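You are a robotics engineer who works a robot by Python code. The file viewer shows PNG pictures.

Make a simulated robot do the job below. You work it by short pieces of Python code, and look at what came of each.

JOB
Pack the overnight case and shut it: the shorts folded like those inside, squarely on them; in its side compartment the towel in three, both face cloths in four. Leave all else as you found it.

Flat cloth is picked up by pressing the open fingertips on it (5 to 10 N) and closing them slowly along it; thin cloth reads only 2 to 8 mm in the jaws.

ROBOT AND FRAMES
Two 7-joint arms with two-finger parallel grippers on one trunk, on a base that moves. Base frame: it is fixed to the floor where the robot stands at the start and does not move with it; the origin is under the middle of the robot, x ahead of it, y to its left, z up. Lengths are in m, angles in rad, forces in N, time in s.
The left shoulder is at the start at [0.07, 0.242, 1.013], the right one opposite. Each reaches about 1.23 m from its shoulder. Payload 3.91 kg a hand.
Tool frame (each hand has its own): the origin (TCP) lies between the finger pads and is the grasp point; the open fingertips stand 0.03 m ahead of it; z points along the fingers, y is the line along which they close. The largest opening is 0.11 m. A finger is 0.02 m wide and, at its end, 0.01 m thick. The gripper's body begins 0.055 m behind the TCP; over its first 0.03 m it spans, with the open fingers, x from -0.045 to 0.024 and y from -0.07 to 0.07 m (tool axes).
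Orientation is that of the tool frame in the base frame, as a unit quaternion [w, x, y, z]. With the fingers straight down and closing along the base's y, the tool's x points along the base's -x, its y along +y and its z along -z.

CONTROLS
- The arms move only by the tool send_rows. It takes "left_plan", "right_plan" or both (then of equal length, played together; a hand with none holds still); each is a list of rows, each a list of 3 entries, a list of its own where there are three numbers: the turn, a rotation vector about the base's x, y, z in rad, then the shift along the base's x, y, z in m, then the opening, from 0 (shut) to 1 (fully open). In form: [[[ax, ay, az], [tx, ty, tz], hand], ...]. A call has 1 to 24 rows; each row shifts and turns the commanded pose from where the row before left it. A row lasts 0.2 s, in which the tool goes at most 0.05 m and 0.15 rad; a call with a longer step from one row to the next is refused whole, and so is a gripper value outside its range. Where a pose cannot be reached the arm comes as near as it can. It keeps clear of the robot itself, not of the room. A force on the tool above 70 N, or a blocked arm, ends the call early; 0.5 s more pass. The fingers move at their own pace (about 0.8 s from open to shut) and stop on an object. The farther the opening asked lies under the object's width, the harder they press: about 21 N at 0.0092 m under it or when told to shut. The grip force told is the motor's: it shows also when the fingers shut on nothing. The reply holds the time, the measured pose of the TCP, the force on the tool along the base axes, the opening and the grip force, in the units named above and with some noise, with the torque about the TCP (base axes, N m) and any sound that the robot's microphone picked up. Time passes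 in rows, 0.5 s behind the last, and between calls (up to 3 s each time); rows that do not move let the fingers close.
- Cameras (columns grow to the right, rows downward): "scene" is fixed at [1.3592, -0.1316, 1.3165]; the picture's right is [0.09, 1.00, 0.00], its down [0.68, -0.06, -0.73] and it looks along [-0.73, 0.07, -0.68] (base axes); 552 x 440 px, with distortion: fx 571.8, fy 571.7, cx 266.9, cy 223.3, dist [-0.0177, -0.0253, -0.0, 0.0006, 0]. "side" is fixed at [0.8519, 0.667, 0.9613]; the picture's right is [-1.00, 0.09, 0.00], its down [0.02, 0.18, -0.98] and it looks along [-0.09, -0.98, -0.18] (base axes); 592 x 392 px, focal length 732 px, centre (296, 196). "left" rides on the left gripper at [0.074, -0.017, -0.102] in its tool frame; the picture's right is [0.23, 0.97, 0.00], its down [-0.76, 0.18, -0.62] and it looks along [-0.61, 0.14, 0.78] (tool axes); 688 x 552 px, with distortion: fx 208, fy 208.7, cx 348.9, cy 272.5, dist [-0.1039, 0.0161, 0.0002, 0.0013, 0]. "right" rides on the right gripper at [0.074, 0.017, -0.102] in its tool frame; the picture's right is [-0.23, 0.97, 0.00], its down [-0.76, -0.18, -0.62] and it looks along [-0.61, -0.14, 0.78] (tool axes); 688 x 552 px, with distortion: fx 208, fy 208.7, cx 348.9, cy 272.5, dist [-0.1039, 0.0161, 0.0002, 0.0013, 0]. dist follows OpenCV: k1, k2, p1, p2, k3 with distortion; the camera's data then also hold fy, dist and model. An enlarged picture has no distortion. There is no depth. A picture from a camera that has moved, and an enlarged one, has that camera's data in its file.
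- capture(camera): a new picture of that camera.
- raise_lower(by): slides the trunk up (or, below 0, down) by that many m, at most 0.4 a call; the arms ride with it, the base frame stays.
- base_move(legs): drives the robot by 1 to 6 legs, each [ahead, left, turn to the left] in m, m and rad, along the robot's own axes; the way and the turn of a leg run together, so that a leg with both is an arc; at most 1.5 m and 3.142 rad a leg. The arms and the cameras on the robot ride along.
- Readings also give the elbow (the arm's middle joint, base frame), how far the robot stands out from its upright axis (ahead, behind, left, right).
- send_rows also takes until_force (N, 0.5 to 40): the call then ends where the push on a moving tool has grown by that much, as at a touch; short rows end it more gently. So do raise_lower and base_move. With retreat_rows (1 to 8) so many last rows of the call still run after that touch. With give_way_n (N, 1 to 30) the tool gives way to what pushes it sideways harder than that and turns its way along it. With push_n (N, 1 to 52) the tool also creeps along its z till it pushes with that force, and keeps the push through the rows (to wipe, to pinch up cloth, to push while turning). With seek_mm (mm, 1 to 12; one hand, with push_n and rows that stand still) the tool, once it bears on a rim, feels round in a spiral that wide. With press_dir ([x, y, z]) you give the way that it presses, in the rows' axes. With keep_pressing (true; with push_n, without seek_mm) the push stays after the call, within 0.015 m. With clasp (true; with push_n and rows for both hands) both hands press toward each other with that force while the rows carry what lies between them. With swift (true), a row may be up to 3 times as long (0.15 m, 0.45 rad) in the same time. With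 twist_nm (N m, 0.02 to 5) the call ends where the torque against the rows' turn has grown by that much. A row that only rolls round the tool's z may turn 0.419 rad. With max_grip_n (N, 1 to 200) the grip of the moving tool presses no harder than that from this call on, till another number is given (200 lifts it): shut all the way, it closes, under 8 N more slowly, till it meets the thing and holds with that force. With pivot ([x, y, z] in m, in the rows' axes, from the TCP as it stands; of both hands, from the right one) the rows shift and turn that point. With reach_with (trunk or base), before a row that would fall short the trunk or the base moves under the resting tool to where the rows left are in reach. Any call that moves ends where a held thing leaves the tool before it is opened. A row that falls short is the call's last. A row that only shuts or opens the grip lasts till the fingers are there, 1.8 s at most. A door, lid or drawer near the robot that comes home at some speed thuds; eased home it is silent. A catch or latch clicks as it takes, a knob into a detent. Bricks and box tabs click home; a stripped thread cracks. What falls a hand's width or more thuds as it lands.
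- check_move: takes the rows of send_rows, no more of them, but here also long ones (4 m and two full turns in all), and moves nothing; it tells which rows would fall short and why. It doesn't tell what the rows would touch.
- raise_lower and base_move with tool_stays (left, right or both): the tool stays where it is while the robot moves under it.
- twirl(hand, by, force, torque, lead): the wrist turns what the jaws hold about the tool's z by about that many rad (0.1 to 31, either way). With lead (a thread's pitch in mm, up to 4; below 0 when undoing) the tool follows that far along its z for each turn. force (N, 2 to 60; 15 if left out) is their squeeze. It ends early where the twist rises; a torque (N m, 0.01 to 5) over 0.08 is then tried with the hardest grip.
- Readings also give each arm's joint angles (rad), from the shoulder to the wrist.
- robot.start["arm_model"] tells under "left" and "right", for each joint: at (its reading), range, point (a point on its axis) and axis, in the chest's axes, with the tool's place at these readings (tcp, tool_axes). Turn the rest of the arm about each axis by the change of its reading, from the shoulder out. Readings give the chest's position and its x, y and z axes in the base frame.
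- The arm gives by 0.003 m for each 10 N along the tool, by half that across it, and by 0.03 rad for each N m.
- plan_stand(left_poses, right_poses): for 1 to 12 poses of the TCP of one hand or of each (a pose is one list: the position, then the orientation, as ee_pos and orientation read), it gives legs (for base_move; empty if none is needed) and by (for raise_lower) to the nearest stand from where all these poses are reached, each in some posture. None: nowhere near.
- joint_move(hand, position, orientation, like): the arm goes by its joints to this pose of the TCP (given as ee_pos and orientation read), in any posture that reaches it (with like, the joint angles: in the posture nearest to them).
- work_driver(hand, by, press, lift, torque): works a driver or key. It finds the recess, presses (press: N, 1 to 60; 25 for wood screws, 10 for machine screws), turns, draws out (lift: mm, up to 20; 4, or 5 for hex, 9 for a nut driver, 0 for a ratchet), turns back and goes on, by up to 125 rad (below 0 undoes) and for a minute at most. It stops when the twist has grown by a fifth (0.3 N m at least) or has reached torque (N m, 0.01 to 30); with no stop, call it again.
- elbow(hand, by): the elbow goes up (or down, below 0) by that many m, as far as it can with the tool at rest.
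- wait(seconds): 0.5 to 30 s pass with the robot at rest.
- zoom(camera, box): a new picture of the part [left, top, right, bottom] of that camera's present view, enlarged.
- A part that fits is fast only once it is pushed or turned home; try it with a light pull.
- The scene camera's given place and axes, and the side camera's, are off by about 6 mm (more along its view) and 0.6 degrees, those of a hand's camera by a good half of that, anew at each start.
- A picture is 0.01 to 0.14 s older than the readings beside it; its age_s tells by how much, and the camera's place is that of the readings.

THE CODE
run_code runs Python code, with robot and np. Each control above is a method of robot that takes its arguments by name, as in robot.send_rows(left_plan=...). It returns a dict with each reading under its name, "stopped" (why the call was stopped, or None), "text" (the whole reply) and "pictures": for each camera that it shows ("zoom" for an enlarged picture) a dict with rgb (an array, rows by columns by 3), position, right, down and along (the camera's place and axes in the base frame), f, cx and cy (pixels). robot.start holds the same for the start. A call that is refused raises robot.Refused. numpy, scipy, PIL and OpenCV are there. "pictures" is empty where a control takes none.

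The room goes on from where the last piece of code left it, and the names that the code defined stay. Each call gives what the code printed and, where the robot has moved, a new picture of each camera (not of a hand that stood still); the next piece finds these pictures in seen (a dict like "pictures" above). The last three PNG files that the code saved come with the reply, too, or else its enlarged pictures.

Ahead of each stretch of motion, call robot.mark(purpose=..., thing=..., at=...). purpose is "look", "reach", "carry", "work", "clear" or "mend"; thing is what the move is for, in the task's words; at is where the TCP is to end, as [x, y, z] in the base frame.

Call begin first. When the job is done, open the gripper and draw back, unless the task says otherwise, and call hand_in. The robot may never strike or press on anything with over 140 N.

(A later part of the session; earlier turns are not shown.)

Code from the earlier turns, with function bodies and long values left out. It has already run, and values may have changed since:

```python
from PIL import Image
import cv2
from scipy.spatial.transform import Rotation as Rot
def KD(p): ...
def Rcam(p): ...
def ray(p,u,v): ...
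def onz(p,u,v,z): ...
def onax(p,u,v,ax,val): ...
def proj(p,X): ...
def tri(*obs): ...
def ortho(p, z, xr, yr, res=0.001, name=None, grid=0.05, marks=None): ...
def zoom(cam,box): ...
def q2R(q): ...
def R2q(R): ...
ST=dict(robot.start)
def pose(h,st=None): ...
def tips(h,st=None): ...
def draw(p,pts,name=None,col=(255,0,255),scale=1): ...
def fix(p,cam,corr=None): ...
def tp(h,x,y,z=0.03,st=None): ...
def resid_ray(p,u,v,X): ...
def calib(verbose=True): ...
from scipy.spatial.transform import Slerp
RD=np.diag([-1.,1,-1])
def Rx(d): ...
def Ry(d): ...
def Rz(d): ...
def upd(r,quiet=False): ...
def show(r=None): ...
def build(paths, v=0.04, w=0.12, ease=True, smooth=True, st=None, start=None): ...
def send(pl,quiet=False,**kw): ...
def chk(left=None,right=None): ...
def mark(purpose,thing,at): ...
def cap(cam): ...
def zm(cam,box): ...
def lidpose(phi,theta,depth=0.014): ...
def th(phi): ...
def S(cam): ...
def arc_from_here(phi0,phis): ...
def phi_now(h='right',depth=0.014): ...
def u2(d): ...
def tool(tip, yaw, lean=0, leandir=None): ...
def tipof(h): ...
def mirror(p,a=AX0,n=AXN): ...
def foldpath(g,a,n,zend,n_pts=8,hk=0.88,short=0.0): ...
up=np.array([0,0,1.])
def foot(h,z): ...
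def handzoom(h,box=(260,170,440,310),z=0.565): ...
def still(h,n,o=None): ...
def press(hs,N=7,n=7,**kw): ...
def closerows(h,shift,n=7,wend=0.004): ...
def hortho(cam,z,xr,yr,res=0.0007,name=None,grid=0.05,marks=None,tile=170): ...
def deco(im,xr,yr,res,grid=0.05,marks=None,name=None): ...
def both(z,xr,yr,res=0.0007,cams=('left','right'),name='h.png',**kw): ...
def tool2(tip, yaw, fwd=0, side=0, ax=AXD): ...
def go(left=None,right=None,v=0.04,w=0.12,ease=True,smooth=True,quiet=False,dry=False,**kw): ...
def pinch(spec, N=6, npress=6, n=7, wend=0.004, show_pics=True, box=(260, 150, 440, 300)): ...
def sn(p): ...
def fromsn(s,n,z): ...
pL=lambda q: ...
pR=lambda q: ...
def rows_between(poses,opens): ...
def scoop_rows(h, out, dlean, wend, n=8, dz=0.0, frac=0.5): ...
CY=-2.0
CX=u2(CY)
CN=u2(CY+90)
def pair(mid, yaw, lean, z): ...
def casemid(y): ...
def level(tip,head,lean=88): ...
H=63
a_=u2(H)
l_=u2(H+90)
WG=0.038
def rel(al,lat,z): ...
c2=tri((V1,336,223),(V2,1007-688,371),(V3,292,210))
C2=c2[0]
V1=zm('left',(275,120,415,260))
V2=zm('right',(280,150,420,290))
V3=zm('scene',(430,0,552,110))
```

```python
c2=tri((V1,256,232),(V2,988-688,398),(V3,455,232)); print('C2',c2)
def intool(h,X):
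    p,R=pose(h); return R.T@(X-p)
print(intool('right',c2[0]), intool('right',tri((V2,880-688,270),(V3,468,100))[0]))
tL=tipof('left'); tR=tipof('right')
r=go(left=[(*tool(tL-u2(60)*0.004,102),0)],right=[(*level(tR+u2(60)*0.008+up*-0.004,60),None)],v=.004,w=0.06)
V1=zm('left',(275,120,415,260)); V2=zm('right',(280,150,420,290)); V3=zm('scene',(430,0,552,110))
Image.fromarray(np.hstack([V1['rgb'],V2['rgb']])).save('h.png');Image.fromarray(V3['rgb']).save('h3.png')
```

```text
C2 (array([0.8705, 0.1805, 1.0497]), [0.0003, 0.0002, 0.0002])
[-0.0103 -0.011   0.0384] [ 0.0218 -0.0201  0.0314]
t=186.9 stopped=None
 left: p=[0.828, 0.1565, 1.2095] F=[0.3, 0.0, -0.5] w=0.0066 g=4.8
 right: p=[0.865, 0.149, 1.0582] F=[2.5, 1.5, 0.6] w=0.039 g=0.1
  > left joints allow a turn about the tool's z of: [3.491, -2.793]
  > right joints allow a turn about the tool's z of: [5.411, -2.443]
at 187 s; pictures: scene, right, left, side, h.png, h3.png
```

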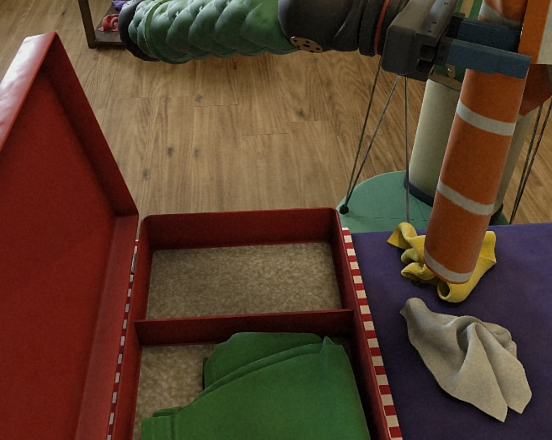

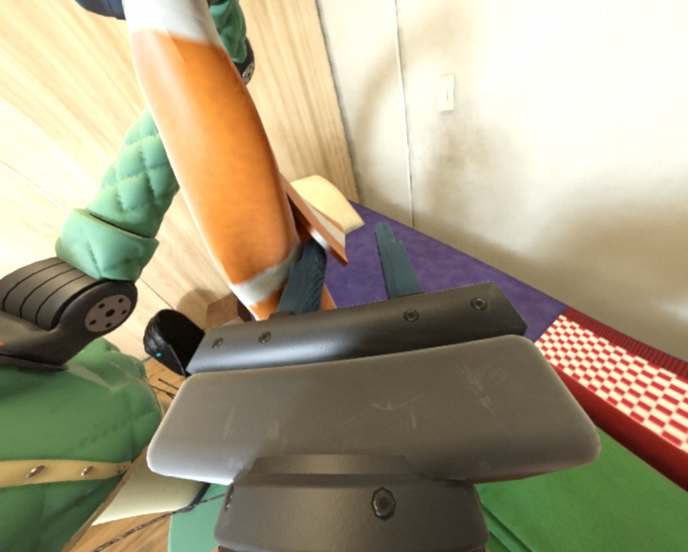

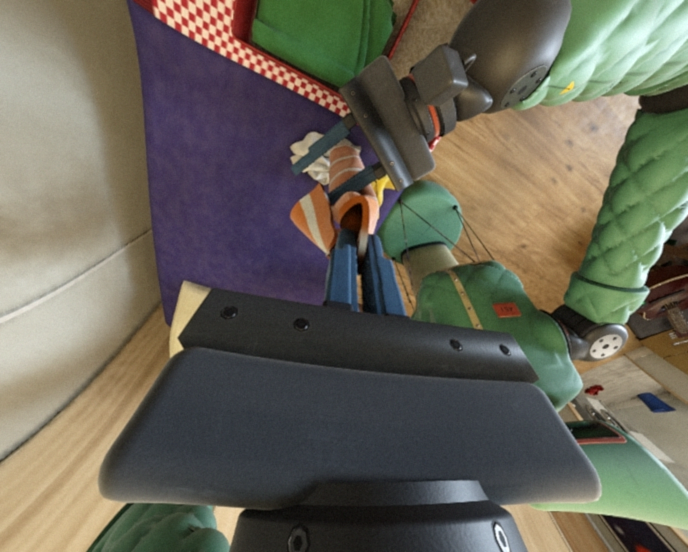

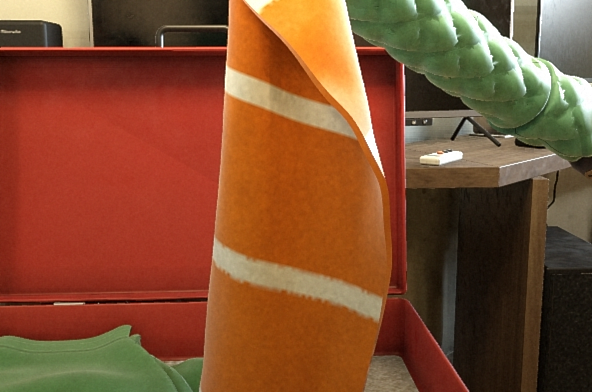

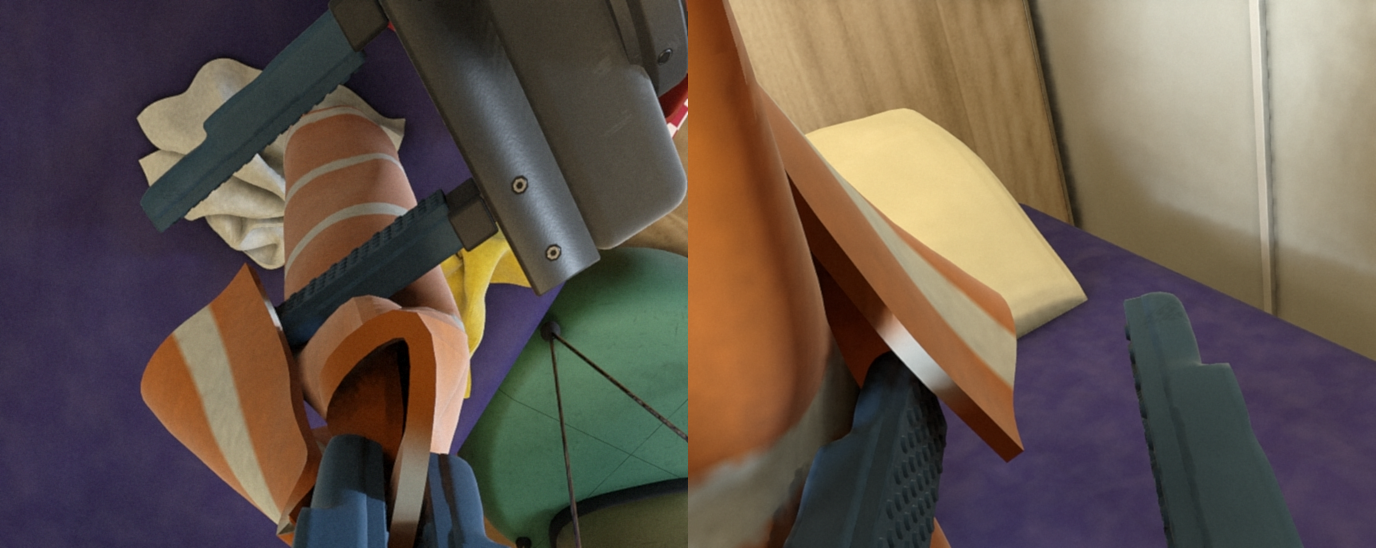

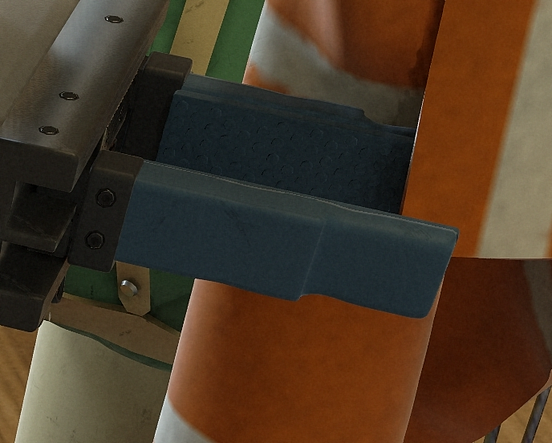

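```python
tL=tipof('left'); tR=tipof('right')
r=go(left=[(*tool(tL-u2(60)*0.008,78),0)],right=[(*level(tR+u2(60)*0.010+up*-0.001+u2(150)*0.002,58),None)],v=.004,w=0.06)
V1=zm('left',(275,130,415,270)); V2=zm('right',(280,150,420,290)); V3=zm('scene',(430,0,552,110))
Image.fromarray(np.hstack([V1['rgb'],V2['rgb']])).save('h.png');Image.fromarray(V3['rgb']).save('h3.png')
```

```text
t=192.2 stopped=None
 left: p=[0.8249, 0.1488, 1.2093] F=[0.4, 0.1, -0.6] w=0.0066 g=4.9
 right: p=[0.8677, 0.16, 1.0569] F=[2.1, 1.3, 0.5] w=0.0389 g=0.1
  > left joints allow a turn about the tool's z of: [3.142, -3.142]
  > right joints allow a turn about the tool's z of: [5.411, -2.443]
at 193 s; pictures: scene, right, left, side, h.png, h3.png
```

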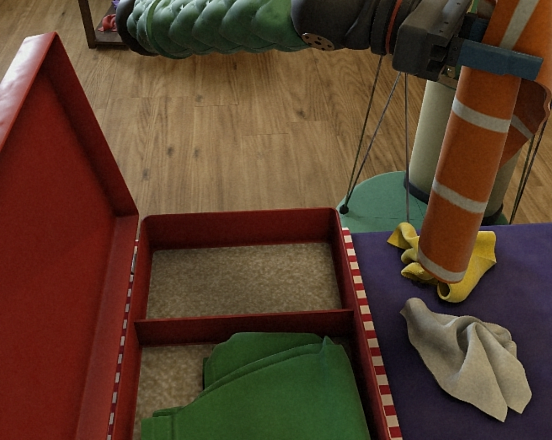

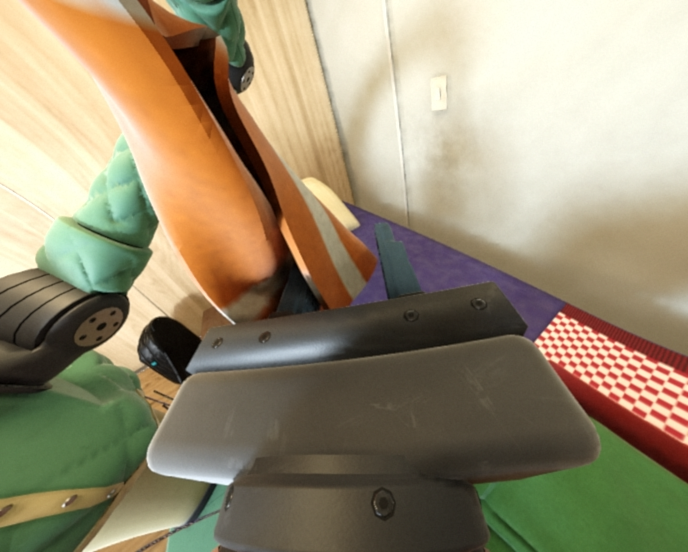

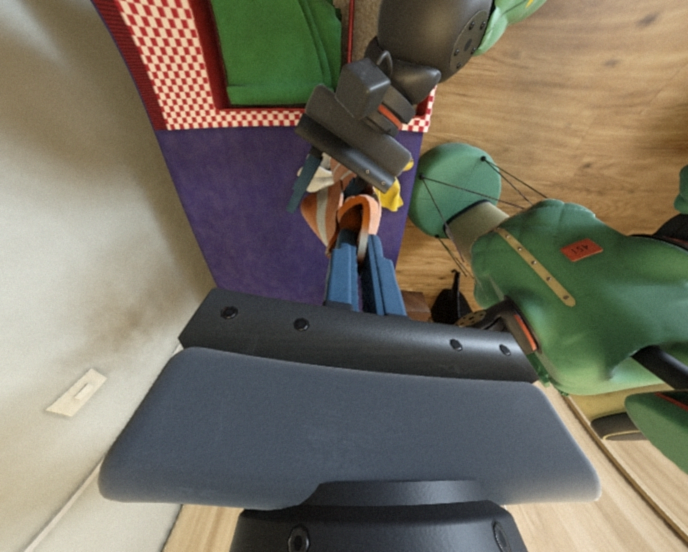

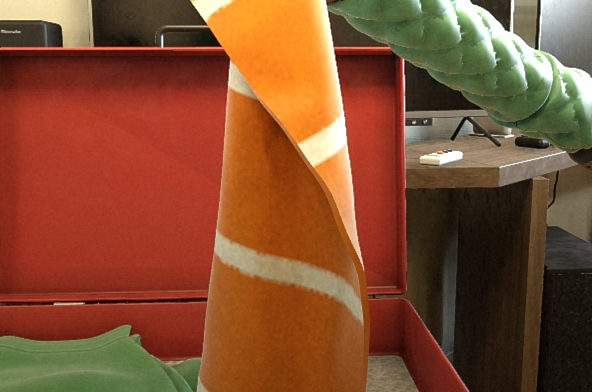

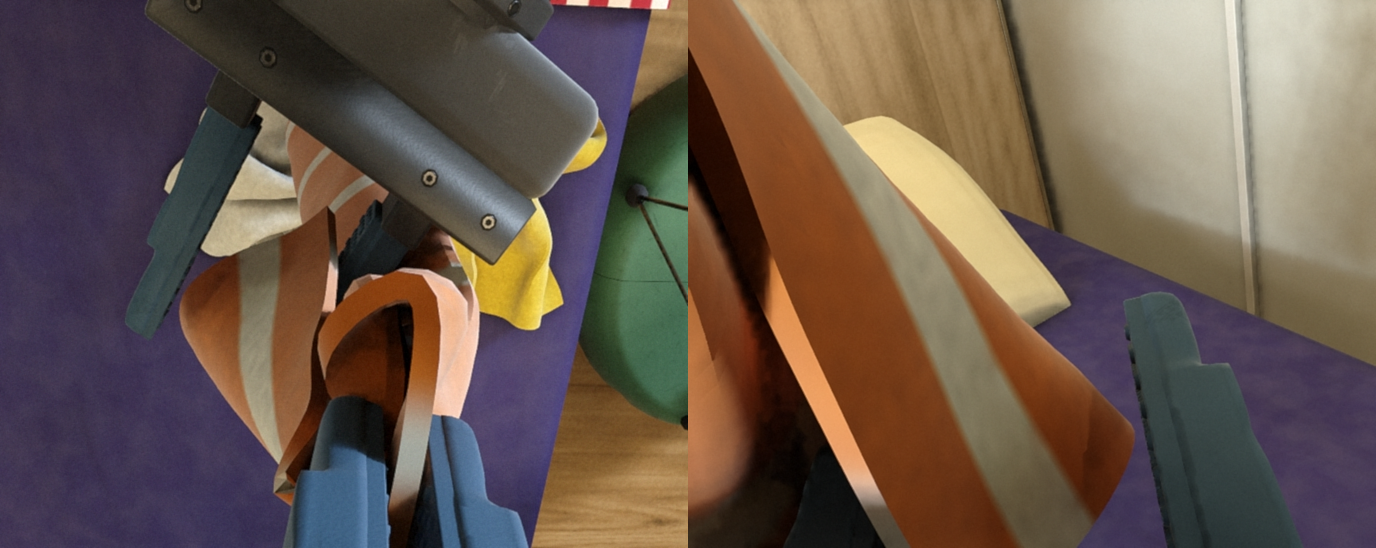

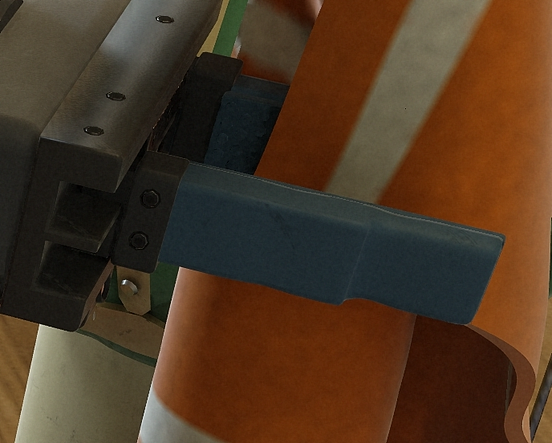

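```python
tR=tipof('right')
r=go(right=[(*level(tR-u2(58)*0.022-u2(148)*0.004,58),WG/.11),(*level(tR-u2(58)*0.022+u2(148)*0.004,58),0.0)],v=.008,smooth=False,quiet=True)
r=send({'right_plan':still('right',1,0.0)})
V2=zm('right',(270,150,430,310)); V3=zm('scene',(430,0,552,110))
Image.fromarray(V2['rgb']).save('h.png');Image.fromarray(V3['rgb']).save('h3.png')
```

```text
t=195.7 stopped=None
 left: p=[0.8249, 0.1488, 1.2093] F=[0.5, 0.1, -0.6] w=0.0066 g=4.9
 right: p=[0.8529, 0.1432, 1.0574] F=[2.5, 1.5, 0.2] w=0.0051 g=3.0
  > right joints allow a turn about the tool's z of: [5.411, -2.443]
at 196 s; pictures: scene, right, side, h.png, h3.png
```

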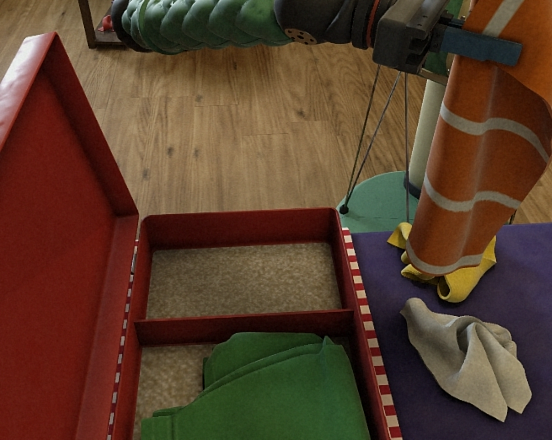

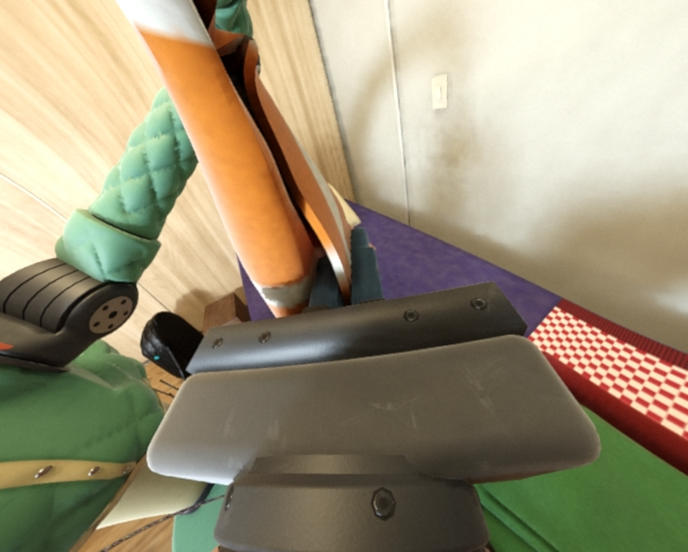

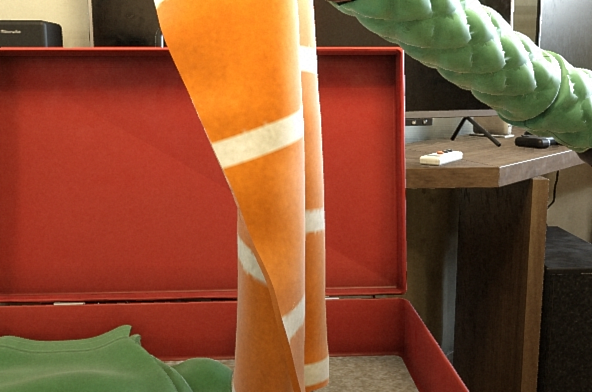

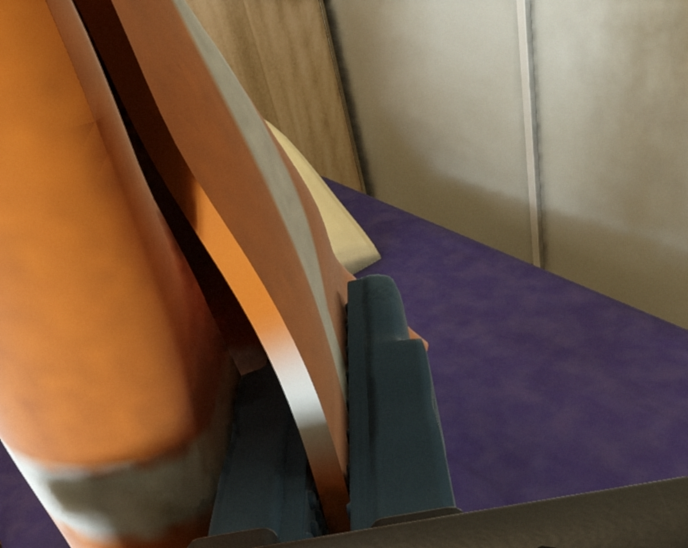

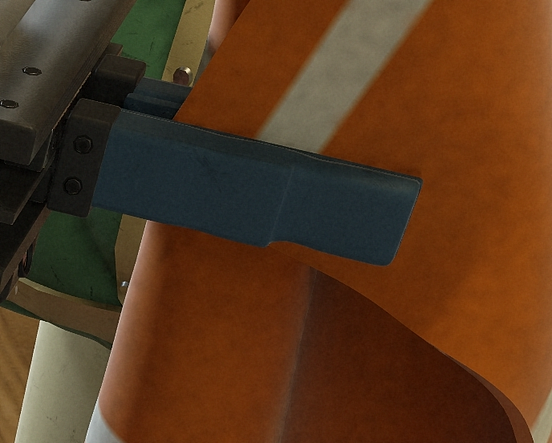

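```python
mark('work','towel',pose('left')[0]+up*0.08)
d=np.array([-0.0015,0.0005,0.005])
r=send({'left_plan':[[[0,0,0],[float(x) for x in d],0.0]]*16},until_force=8)
V1=zm('left',(275,130,415,270)); V2=zm('right',(150,0,430,310))
Image.fromarray(np.hstack([V1['rgb'],V2['rgb']])).save('h.png')
```

```text
t=200.5 stopped=None
 left: p=[0.8007, 0.1568, 1.2886] F=[0.5, 0.2, -1.4] w=0.003 g=21.3
 right: p=[0.8529, 0.1432, 1.0575] F=[2.2, 1.4, 1.0] w=0.0051 g=2.6
  > left joints allow a turn about the tool's z of: [3.142, -3.142]
at 201 s; pictures: scene, left, side, h.png
```

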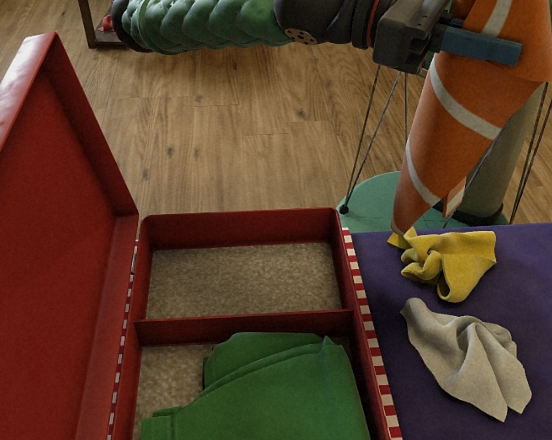

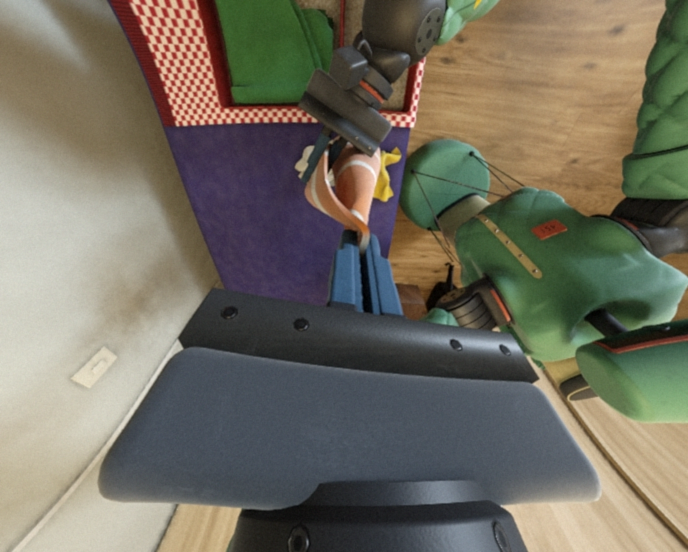

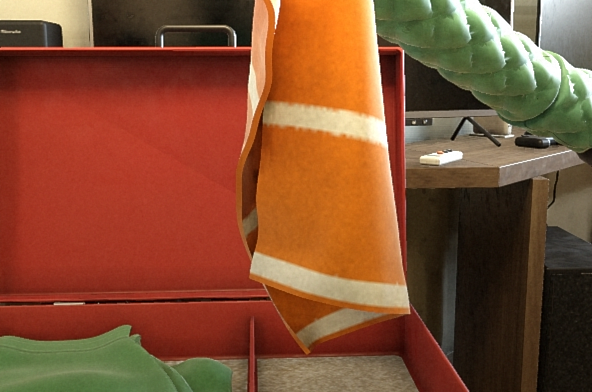

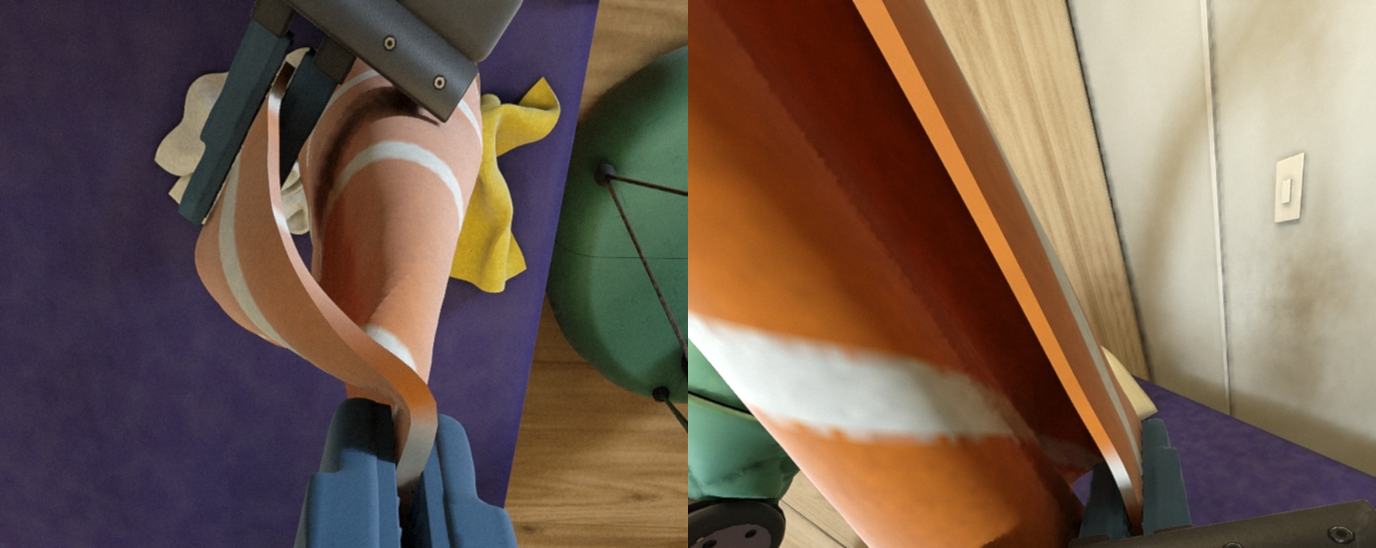

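```python
def hands_T(mid,z,sep,lean=0,side=8,dzr=-0.03,yaw=-2.0):
    # top edge along the case's depth; lean>0: hands lean toward +x (case axis)
    d=u2(yaw); n=u2(yaw+90); m=np.array([mid[0],mid[1],z])
    Rb=Rot.from_rotvec(n*np.radians(lean)).as_matrix()@Rot.from_rotvec(-d*np.radians(side)).as_matrix()
    RL=Rb@Rz(yaw+90)@RD; RR=Rb@Rz(yaw-90)@RD
    a=m+n*sep/2; b=m-n*sep/2-RR[:,2]*dzr
    return (a-RL[:,2]*.03,RL,0),(b-RR[:,2]*.03,RR,0)
eL,eR=hands_T((0.74,-0.105),1.19,0.235)
pL0,RL0=pose('left'); pR0,RR0=pose('right')
rel0=pR0-tipof('left'); rel1=eR[0]-(eL[0]+eL[1][:,2]*.03)
sl=Slerp([0,1],Rot.from_matrix([RL0,eL[1]])); sr=Slerp([0,1],Rot.from_matrix([RR0,eR[1]]))
wl=[];wr=[]
for k in (0.2,0.4,0.6,0.8,1.0):
    RL=sl(k).as_matrix(); pl=pL0+(eL[0]-pL0)*k
    dv=rel0*(1-k)+rel1*k; dv*=(np.linalg.norm(rel0)*(1-k)+np.linalg.norm(rel1)*k)/np.linalg.norm(dv)
    wl.append((pl,RL,0)); wr.append((pl+RL[:,2]*.03+dv,sr(k).as_matrix(),0))
mark('carry','towel',eL[0])
r=go(left=wl,right=wr,v=.03,w=0.11)
print(ST['left_elbow'],ST['right_elbow'])
```

```text
t=205.3 stopped=None
 left: p=[0.7437, 0.0164, 1.2197] F=[0.3, -0.9, -0.3] w=0.003 g=21.2
 right: p=[0.7357, -0.2223, 1.1892] F=[0.1, 0.7, -0.1] w=0.0051 g=2.7
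  > left joints allow a turn about the tool's z of: [3.491, -2.967]
  > right joints allow a turn about the tool's z of: [4.712, -1.571]
[0.888, 0.523, 1.348] [0.242, -0.239, 1.268]
at 205 s; pictures: scene, right, left, side
```

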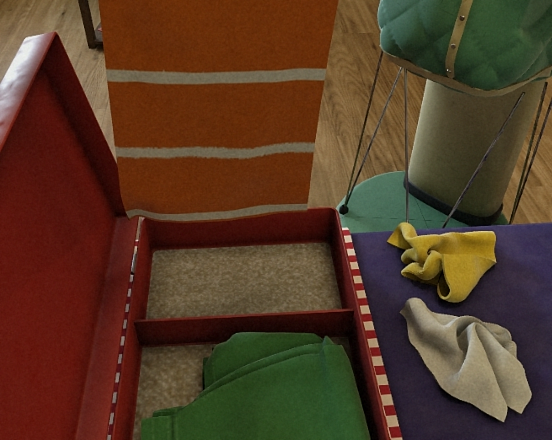

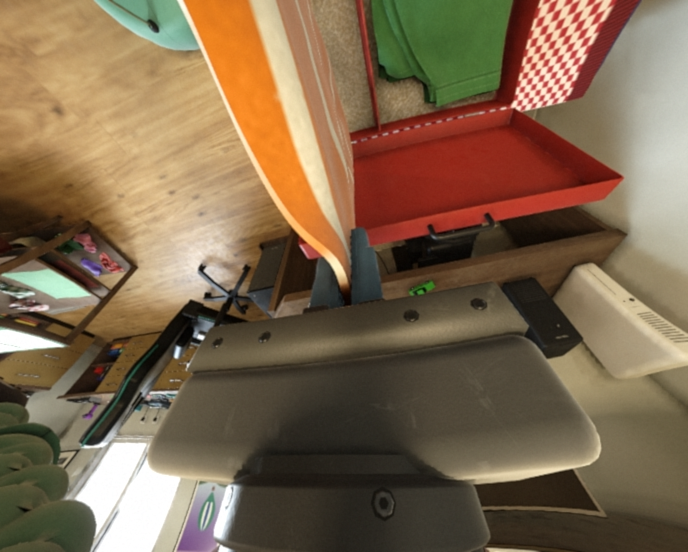

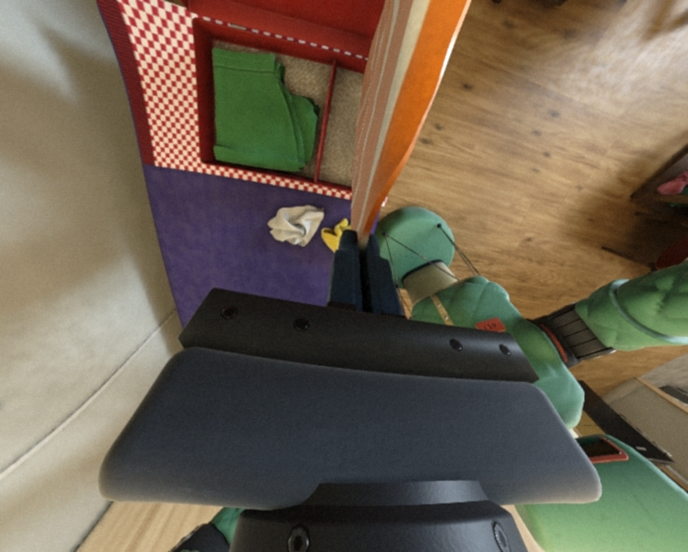

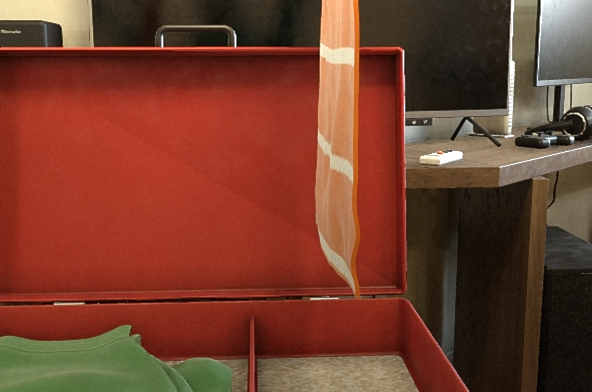

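```python
sc7,sd7=cap('scene'),cap('side')
W1_=zm('scene',(95,130,345,240)); W2_=zm('side',(290,200,390,310))
Image.fromarray(W1_['rgb']).save('h.png');Image.fromarray(W2_['rgb']).save('h2.png')
print('bottom +y',tri((sc7,307,208),(sd7,358,297)))
for u,v in((128,218),(118,153),(107,76),(100,0),(314,147),(326,74),(338,0),(220,213),(220,152),(220,76)): print((u,v),onax(sc7,u,v,0,0.735))
print(tipof('left'),tipof('right'))
Z8=zm('scene',(125,195,365,345)); Image.fromarray(Z8['rgb']).save('h3.png')
```

```text
bottom +y (array([ 0.7313, -0.0071,  0.7421]), [0.0015, 0.0015])
(128, 218) [ 0.735  -0.271   0.7503]
(118, 153) [ 0.735  -0.2648  0.8663]
(107, 76) [ 0.735  -0.258   0.9783]
(100, 0) [ 0.735  -0.2485  1.0689]
(314, 147) [ 0.735  -0.0037  0.8578]
(326, 74) [0.735  0.0053 0.9667]
(338, 0) [0.735  0.0126 1.0581]
(220, 213) [ 0.735  -0.1373  0.7486]
(220, 152) [ 0.735  -0.1309  0.8584]
(220, 76) [ 0.735  -0.1245  0.9708]
[0.7437 0.0123 1.19  ] [ 0.7357 -0.2262  1.1595]
at 209 s; pictures: h.png, h2.png, h3.png
```

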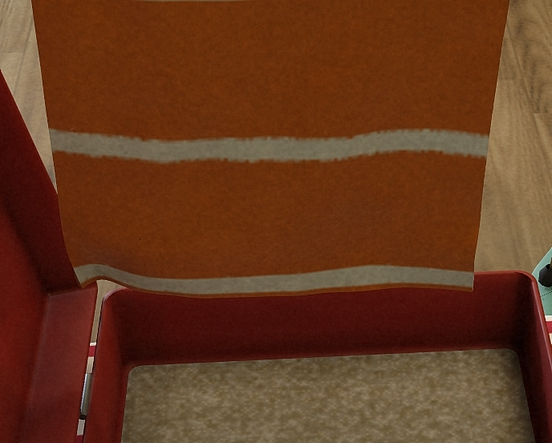

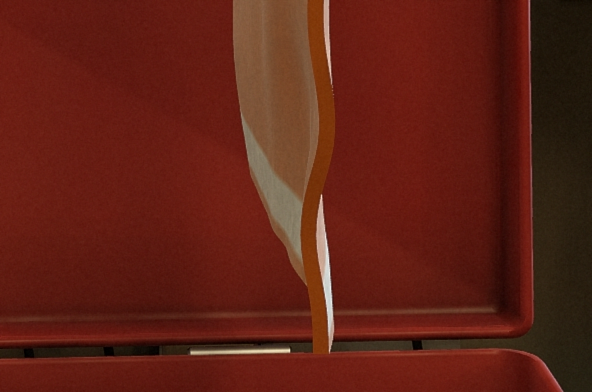

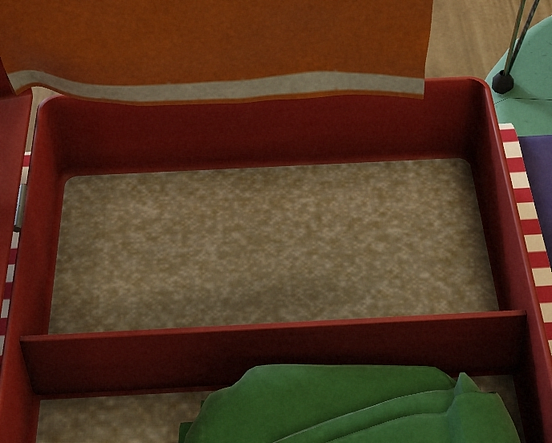

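```python
Z9=zm('side',(235,290,470,392)); Image.fromarray(Z9['rgb']).save('h.png')
print('floor corner back-near',tri((Z8,66,179),(sd7,401,356)))
print('divider top back',tri((Z8,22,338),(sd7,252,316)))
for z in(0.568,0.575,0.582): print(z,onz(Z8,66,179,z),onz(Z8,467,160,z),onz(Z8,40,400,z),onz(Z8,512,376,z))
print('rim',onz(Z8,45,97,0.652),onz(Z8,490,80,0.652),onz(Z8,521,311,0.636),onz(Z8,22,338,0.636))
```

```text
floor corner back-near (array([ 0.6258, -0.2649,  0.5679]), [0.0011, 0.0011])
divider top back (array([ 0.8288, -0.274 ,  0.6296]), [0.0, 0.0])
0.568 [ 0.6275 -0.2645  0.568 ] [0.6366 0.0535 0.568 ] [ 0.8341 -0.2714  0.568 ] [0.8449 0.0487 0.568 ]
0.575 [ 0.6344 -0.2632  0.575 ] [0.6434 0.0518 0.575 ] [ 0.8391 -0.27    0.575 ] [0.8497 0.0471 0.575 ]
0.582 [ 0.6413 -0.2619  0.582 ] [0.6502 0.0501 0.582 ] [ 0.844  -0.2687  0.582 ] [0.8546 0.0454 0.582 ]
rim [ 0.6231 -0.2688  0.652 ] [0.6359 0.0652 0.652 ] [0.8425 0.0486 0.636 ] [ 0.8338 -0.2726  0.636 ]
at 209 s; pictures: h.png
```

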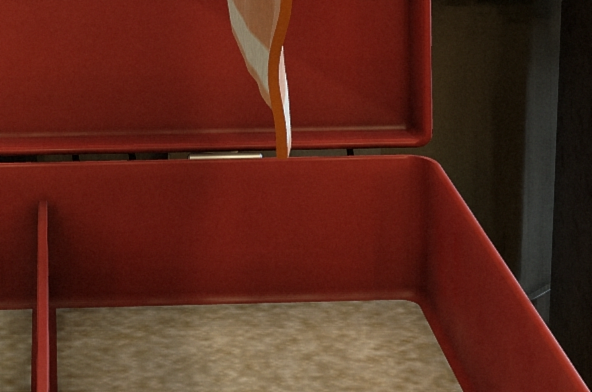

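```python
import time
def sim2d(paths,Ls,length,walls=None,thick=0.004,mu=0.8,T=5.0,ds=0.0085,grip=0.02,snaps=6,release=0.8):
    # paths: list of arrays (k,3): x, z over the floor, lean(deg) of the fingertips. strip hangs from the tips.
    Bn=len(paths); n=int(round(length/ds))+1; ds=length/(n-1); ng=max(1,int(round(grip/ds)))+1
    g=9.81; Bs=(g*np.array(Ls)**3)[:,None]; EA=500.; dt=2.2e-4; m=ds
    def target(k):
        out=np.zeros((Bn,ng,2))
        for b,(P,s) in enumerate(PS):
            x,z,l=[np.interp(k*s[-1],s,P[:,j]) for j in range(3)]; d=np.array([np.sin(np.radians(l)),np.cos(np.radians(l))])
            out[b]=np.array([x,z])+np.outer((ng-1-np.arange(ng))*ds,d)
        return out
    PS=[(np.array(P,float),np.concatenate([[0],np.cumsum(np.linalg.norm(np.diff(np.array(P,float)[:,:2],axis=0),axis=1))])) for P in paths]
    X=np.zeros((Bn,n,2)); t0=target(0); X[:,:ng]=t0
    X[:,ng:]=t0[:,-1:,:]+np.stack([np.zeros(n-ng),-ds*np.arange(1,n-ng+1)],1)[None]
    V=np.zeros_like(X); steps=int(T/dt); extra=int(release/dt); out=[]; kc=m*2500.**2*0.5
    I,J=np.triu_indices(n-1,3); pairs=None
    for it in range(steps+extra):
        if it%40==0:
            ta,tb=target(min(1,it/steps)),target(min(1,(it+40)/steps))
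            D=np.linalg.norm(X[:,I]-0.5*(X[:,J]+X[:,J+1]),axis=2); b1,k1=np.nonzero(D<0.014)
            D=np.linalg.norm(X[:,J+1]-0.5*(X[:,I]+X[:,I+1]),axis=2); b2,k2=np.nonzero(D<0.014)
            pb=np.concatenate([b1,b2]); pi=np.concatenate([I[k1],J[k2]+1]); pj=np.concatenate([J[k1],I[k2]])
        E=X[:,1:]-X[:,:-1]; l=np.sqrt((E**2).sum(2)); t=E/l[...,None]
        Fq=np.zeros_like(X); Fq[...,1]-=m*g
        f=(EA*(l/ds-1)+3.0*((V[:,1:]-V[:,:-1])*t).sum(2))[...,None]*t
        th=np.arctan2(t[:,:-1,0]*t[:,1:,1]-t[:,:-1,1]*t[:,1:,0],(t[:,:-1]*t[:,1:]).sum(2))
        M=np.zeros((Bn,n)); M[:,1:-1]=Bs*th/ds
        nr=np.stack([-t[...,1],t[...,0]],2); f=f+((M[:,:-1]-M[:,1:])/l)[...,None]*nr
        Fq[:,:-1]+=f; Fq[:,1:]-=f
        def wall(ax,val,sg,mask=True):
            N=np.maximum(0,sg*(val-X[...,ax]))*kc*mask; Fq[...,ax]+=sg*N-(N>0)*V[...,ax]*m*800
            o=1-ax; Fq[...,o]-=np.clip(V[...,o]*m/dt*0.5+Fq[...,o]*0.9,-mu*N,mu*N)
        if len(pb):
            a=X[pb,pj]; e=E[pb,pj]; s=((X[pb,pi]-a)*e).sum(1)/(l[pb,pj]**2); ok=(s>=0)&(s<=1)
            dv=X[pb,pi]-a-e*s[:,None]; d=np.sqrt((dv**2).sum(1))+1e-9; N=np.maximum(0,thick-d)*kc*0.3*ok; nn=dv/d[:,None]
            vr=V[pb,pi]-V[pb,pj]*(1-s[:,None])-V[pb,pj+1]*s[:,None]; tt=t[pb,pj]
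            fc=nn*(N-(N>0)*(vr*nn).sum(1)*m*200)[:,None]-tt*np.clip((vr*tt).sum(1)*m/dt*0.15,-mu*N,mu*N)[:,None]
            np.add.at(Fq,(pb,pi),fc); np.add.at(Fq,(pb,pj),-fc*(1-s[:,None])); np.add.at(Fq,(pb,pj+1),-fc*s[:,None])
        wall(1,thick/2,1)
        if walls:
            wall(0,walls[0],1,(X[...,1]<walls[2])&(X[...,0]>walls[0]-0.004)); wall(0,walls[1],-1,(X[...,1]<walls[3])&(X[...,0]<walls[1]+0.004))
        V=(V+Fq/m*dt)*(1-6*dt); X=X+V*dt
        if it<steps: X[:,:ng]=ta+(tb-ta)*((it%40+1)/40); V[:,:ng]=(tb-ta)/(40*dt)
        if it<steps and (it+1)%(steps//snaps)==0: out.append(X.copy())
    out.append(X.copy()); return out
def plot2d(out,name,xr=(-0.14,0.14),zmax=0.2,titles=None,cols=3,walls=None):
    sc_=1500; ims=[]
    for b in range(out[0].shape[0]):
        im=np.full((int(zmax*sc_)+10,int((xr[1]-xr[0])*sc_),3),255,np.uint8)
        for x in np.arange(-.12,.121,.02): cv2.line(im,(int((x-xr[0])*sc_),0),(int((x-xr[0])*sc_),im.shape[0]),(235,235,235) if abs(x)>1e-6 else(190,190,190),1)
        for k,X in enumerate(out):
            P=np.stack([(X[b,:,0]-xr[0])*sc_,(zmax-X[b,:,1])*sc_],1).astype(np.int32)
            cv2.polylines(im,[P],False,(255,0,0) if k==len(out)-1 else(150,150,220),2 if k==len(out)-1 else 1,cv2.LINE_AA)
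        if titles: cv2.putText(im,titles[b],(5,15),cv2.FONT_HERSHEY_SIMPLEX,0.45,(0,0,0),1)
        ims.append(im)
    while len(ims)%cols: ims.append(np.full_like(ims[0],255))
    Image.fromarray(np.vstack([np.hstack(ims[i:i+cols]) for i in range(0,len(ims),cols)])).save(name)
def legs(X):
    x=X[:,0]; d=np.sign(np.diff(x)); idx=[0]+[i+1 for i in range(len(d)-1) if d[i]*d[i+1]<0]+[len(x)-1]
    return [round(float(x[i]),3) for i in idx][::-1]
def zpath(a,h0,o1,o2,e1=0.0,e2=0.0):
    # free end at -a; turn 1 beyond +a by o1; turn 2 beyond -a by o2
    return [(-a,h0+0.01,0),(-a+0.002,h0-0.003,0),(-a+0.04,h0-0.025,0),(a+o1,h0-2*a+e1,0),(a+o1*0.5,h0-2*a-0.03+e1,0),(a-0.03,h0-2*a-0.06+e1,0),(-a-o2,h0-4*a+e2+0.015,-10),(-a-o2*0.5,h0-4*a-0.012+e2,0),(-a+0.04,h0-4*a-0.03+e2,15),(a-0.02,0.025,25)]
t0_=time.time()
LsT=[0.014,0.02,0.028]; h0=0.447
PP=[zpath(0.078,h0,0.0,0.0,0.01,0.015),zpath(0.078,h0,-0.015,-0.015,0.02,0.02)]
out=sim2d([p for p in PP for L in LsT],[L for p in PP for L in LsT],0.467,walls=(-0.1,0.1,0.084,0.064),T=4.0)
plot2d(out,'h.png',titles=[f'p{i} L={L}' for i in range(len(PP)) for L in LsT]); print(time.time()-t0_)
for b in range(out[-1].shape[0]): print(legs(out[-1][b]),out[-1][b][:,1].max())
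```

```text
7.5664777755737305
[-0.079, -0.092, 0.075, -0.055, 0.079] 0.018424052539532974
[-0.09, 0.083, -0.056, 0.075] 0.023513037398905198
[-0.073, 0.084, -0.062, 0.065] 0.03100104437262322
[-0.074, -0.091, 0.074, -0.054, 0.079] 0.01811094966393875
[-0.078, 0.091, -0.052, 0.076] 0.023971938165515624
[-0.076, 0.09, -0.054, 0.067] 0.030805843633162973
at 209 s; pictures: h.png
```

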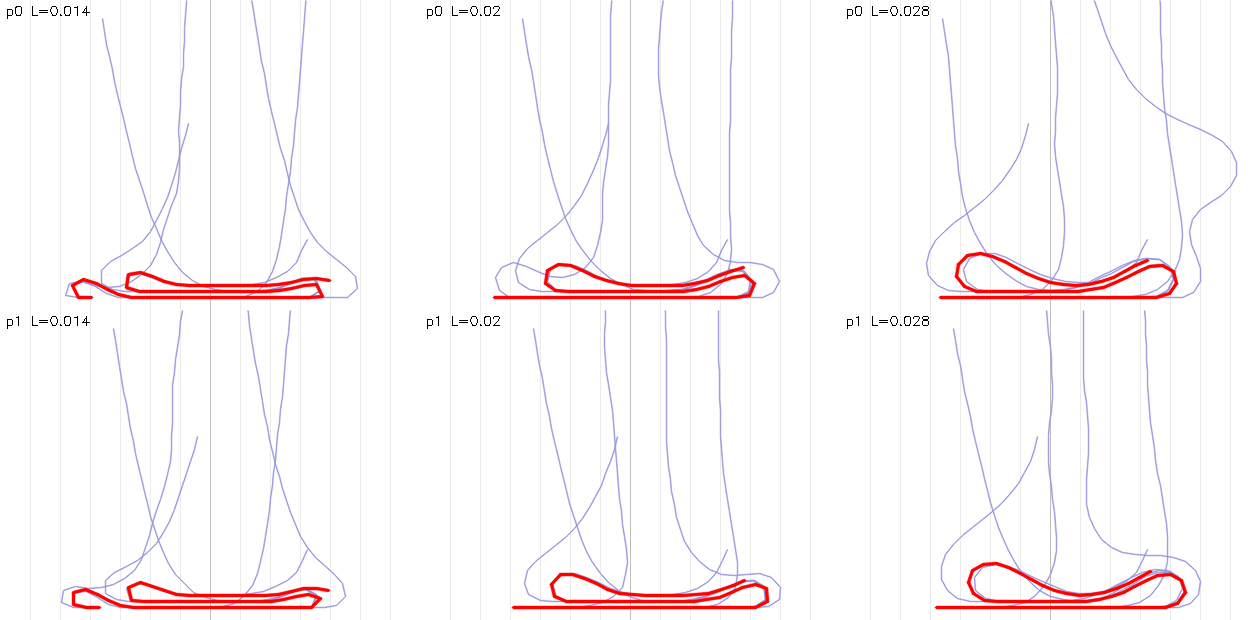

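```python
def zpath(x1,z1,x2,z2,xe=0.056):
    a=0.074
    return [(-a-0.008,h0+0.010,0),(-a+0.010,h0-0.002,0),(-a+0.05,h0-0.024,0),(x1,z1,0),(x1-0.035,z1-0.022,0),(x2,z2,-8),(x2+0.03,z2-0.018,0),(xe*0.55,0.06,15),(xe,0.03,25)]
cands=[(x1,z1,x2,z2) for x1,z1 in((0.055,0.335),(0.06,0.345),(0.07,0.345)) for x2,z2 in((-0.06,0.185),(-0.07,0.2),(-0.055,0.17))]
t0_=time.time()
out=sim2d([zpath(*c) for c in cands for L in LsT],[L for c in cands for L in LsT],0.467,walls=(-0.1,0.1,0.084,0.064),T=6.0)
print(time.time()-t0_)
for i,c in enumerate(cands): print(c,[legs(out[-1][3*i+j]) for j in range(3)])
```

```text
24.2531316280365
(0.055, 0.335, -0.06, 0.185) [[-0.092, 0.061, -0.071, 0.092], [-0.082, 0.072, -0.069, 0.079], [-0.089, 0.077, -0.063, 0.064]]
(0.055, 0.335, -0.07, 0.2) [[-0.093, 0.059, -0.075, 0.094], [-0.081, 0.064, -0.077, 0.08], [-0.089, 0.068, -0.072, 0.063]]
(0.055, 0.335, -0.055, 0.17) [[-0.092, 0.069, -0.067, 0.09], [-0.082, 0.078, -0.066, 0.077], [-0.089, 0.085, -0.055, 0.064]]
(0.06, 0.345, -0.06, 0.185) [[-0.091, 0.062, -0.071, 0.093], [-0.081, 0.072, -0.069, 0.079], [-0.086, 0.078, -0.062, 0.065]]
(0.06, 0.345, -0.07, 0.2) [[-0.091, 0.059, -0.075, 0.094], [-0.082, 0.064, -0.077, 0.079], [-0.087, 0.069, -0.073, 0.063]]
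(0.06, 0.345, -0.055, 0.17) [[-0.091, 0.069, -0.066, 0.091], [-0.082, 0.078, -0.066, 0.077], [-0.086, 0.086, -0.054, 0.067]]
(0.07, 0.345, -0.06, 0.185) [[-0.089, 0.067, -0.068, 0.091], [-0.082, 0.074, -0.069, 0.078], [-0.084, 0.08, -0.062, 0.066]]
(0.07, 0.345, -0.07, 0.2) [[-0.088, 0.062, -0.072, 0.094], [-0.081, 0.066, -0.075, 0.08], [-0.084, 0.07, -0.073, 0.064]]
(0.07, 0.345, -0.055, 0.17) [[-0.089, 0.073, -0.066, 0.088], [-0.081, 0.08, -0.062, 0.076], [-0.084, 0.087, -0.053, 0.068]]
at 209 s; pictures: none, as the robot has not moved
```

```python
CC=np.array([0.732,-0.107,0.568]); SEPT=0.239
def towel_pose(x,z,lean,rel=None,leanR=None):
    n=CN; d=CX
    RL=Rot.from_rotvec(n*np.radians(lean)).as_matrix()@Rot.from_rotvec(-d*np.radians(3)).as_matrix()@Rz(CY+90)@RD
    RR=Rot.from_rotvec(n*np.radians(lean if leanR is None else leanR)).as_matrix()@Rot.from_rotvec(-d*np.radians(8)).as_matrix()@Rz(CY-90)@RD
    rel=rel or (-0.044*np.sin(np.radians(lean)),-0.044*np.cos(np.radians(lean)))
    a=CC+d*x+up*z+n*SEPT/2; b=CC+d*(x+rel[0])+up*(z+rel[1])-n*SEPT/2
    return (a-RL[:,2]*.03,RL,0),(b-RR[:,2]*.03,RR,0)
def gopair(W,**kw): return go(left=[w[0] for w in W],right=[w[1] for w in W],**kw)
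Wd=[towel_pose(-0.025,0.555,0),towel_pose(-0.06,0.49,0),towel_pose(-0.071,0.462,0)]
mark('carry','towel',Wd[-1][0][0])
r=gopair(Wd,v=[.02,.018,.012])
print(ST['left_elbow'],ST['right_elbow'])
W1_=zm('scene',(115,170,365,320)); W2_=zm('side',(300,250,470,392))
Image.fromarray(W1_['rgb']).save('h.png');Image.fromarray(W2_['rgb']).save('h2.png')
```

```text
t=212.1 stopped=None
 left: p=[0.6653, 0.0171, 1.0599] F=[0.1, -1.0, -0.4] w=0.003 g=21.3
 right: p=[0.6569, -0.2195, 1.0154] F=[0.2, 0.8, 0.2] w=0.005 g=2.1
  > left joints allow a turn about the tool's z of: [3.665, -2.793]
  > right joints allow a turn about the tool's z of: [4.363, -1.745]
[0.896, 0.47, 1.332] [0.163, -0.292, 1.192]
at 213 s; pictures: scene, right, left, side, h.png, h2.png
```

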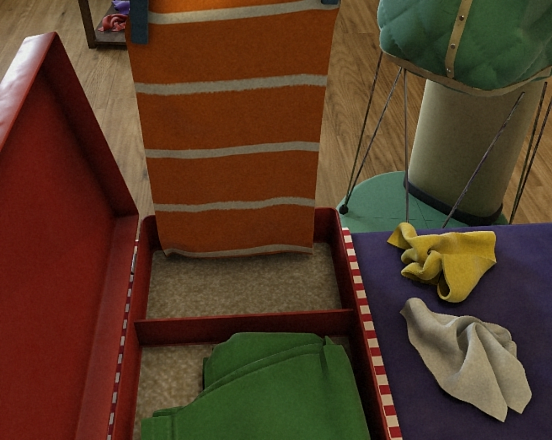

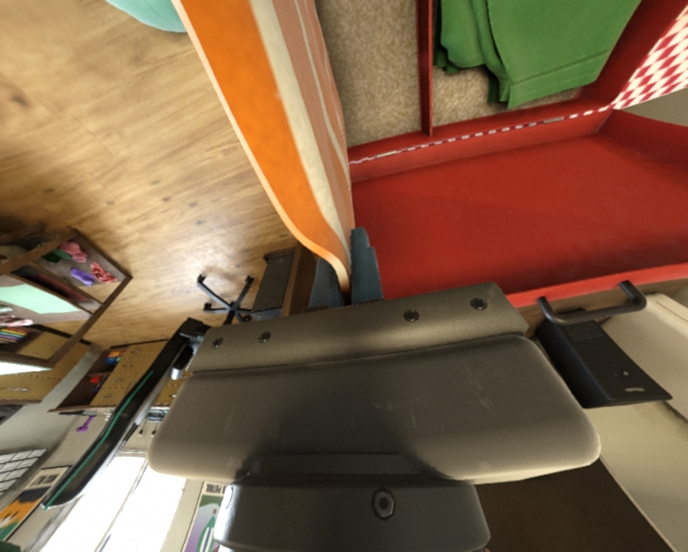

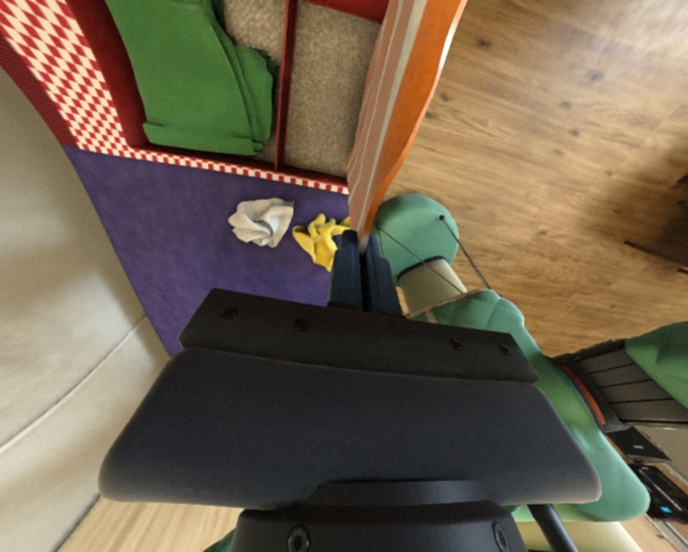

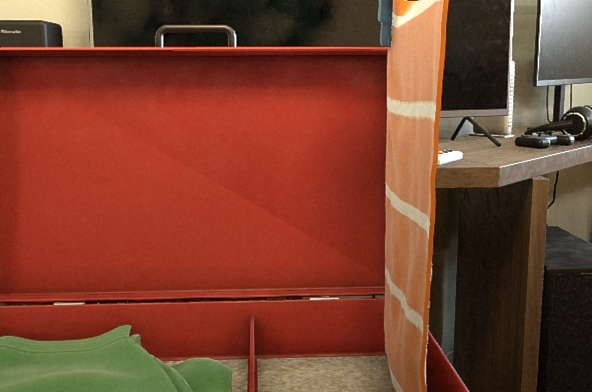

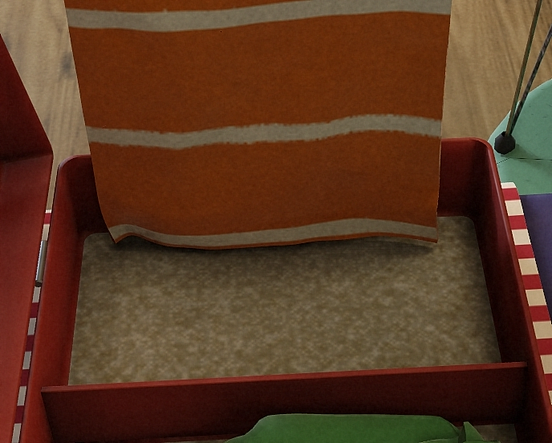

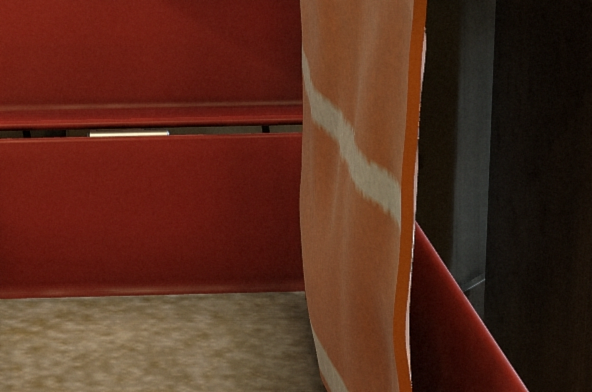

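```python
for u,v in((116,242),(280,244),(436,243)): print([onz(W1_,u,v,z) for z in(0.57,0.585)])
P=[(-0.056,0.445,0),(-0.016,0.423,0),(0.03,0.382,0),(0.07,0.345,0)]
mark('work','towel',towel_pose(0.056,0.035,18)[0][0])
r=gopair([towel_pose(*p) for p in P],v=[.012,.016,.02,.02],smooth=False)
W1_=zm('scene',(115,170,365,340)); W2_=zm('side',(230,250,470,392))
Image.fromarray(W1_['rgb']).save('h.png');Image.fromarray(W2_['rgb']).save('h2.png')
Image.fromarray(np.hstack([zm('left',(300,0,560,220))['rgb'],zm('right',(130,0,390,220))['rgb']])).save('h3.png')
```

```text
[array([ 0.6387, -0.239 ,  0.57  ]), array([ 0.6533, -0.2367,  0.585 ])]
[array([ 0.6536, -0.1062,  0.57  ]), array([ 0.6679, -0.1066,  0.585 ])]
[array([0.6645, 0.0201, 0.57  ]), array([0.6786, 0.0172, 0.585 ])]
t=215.8 stopped=None
 left: p=[0.8065, 0.0114, 0.9435] F=[0.2, -0.7, -0.1] w=0.003 g=20.7
 right: p=[0.798, -0.2242, 0.8994] F=[0.4, 0.3, -0.2] w=0.005 g=2.7
  > left joints allow a turn about the tool's z of: [3.316, -2.793]
  > right joints allow a turn about the tool's z of: [4.363, -1.571]
at 217 s; pictures: scene, right, left, side, h.png, h2.png, h3.png
```

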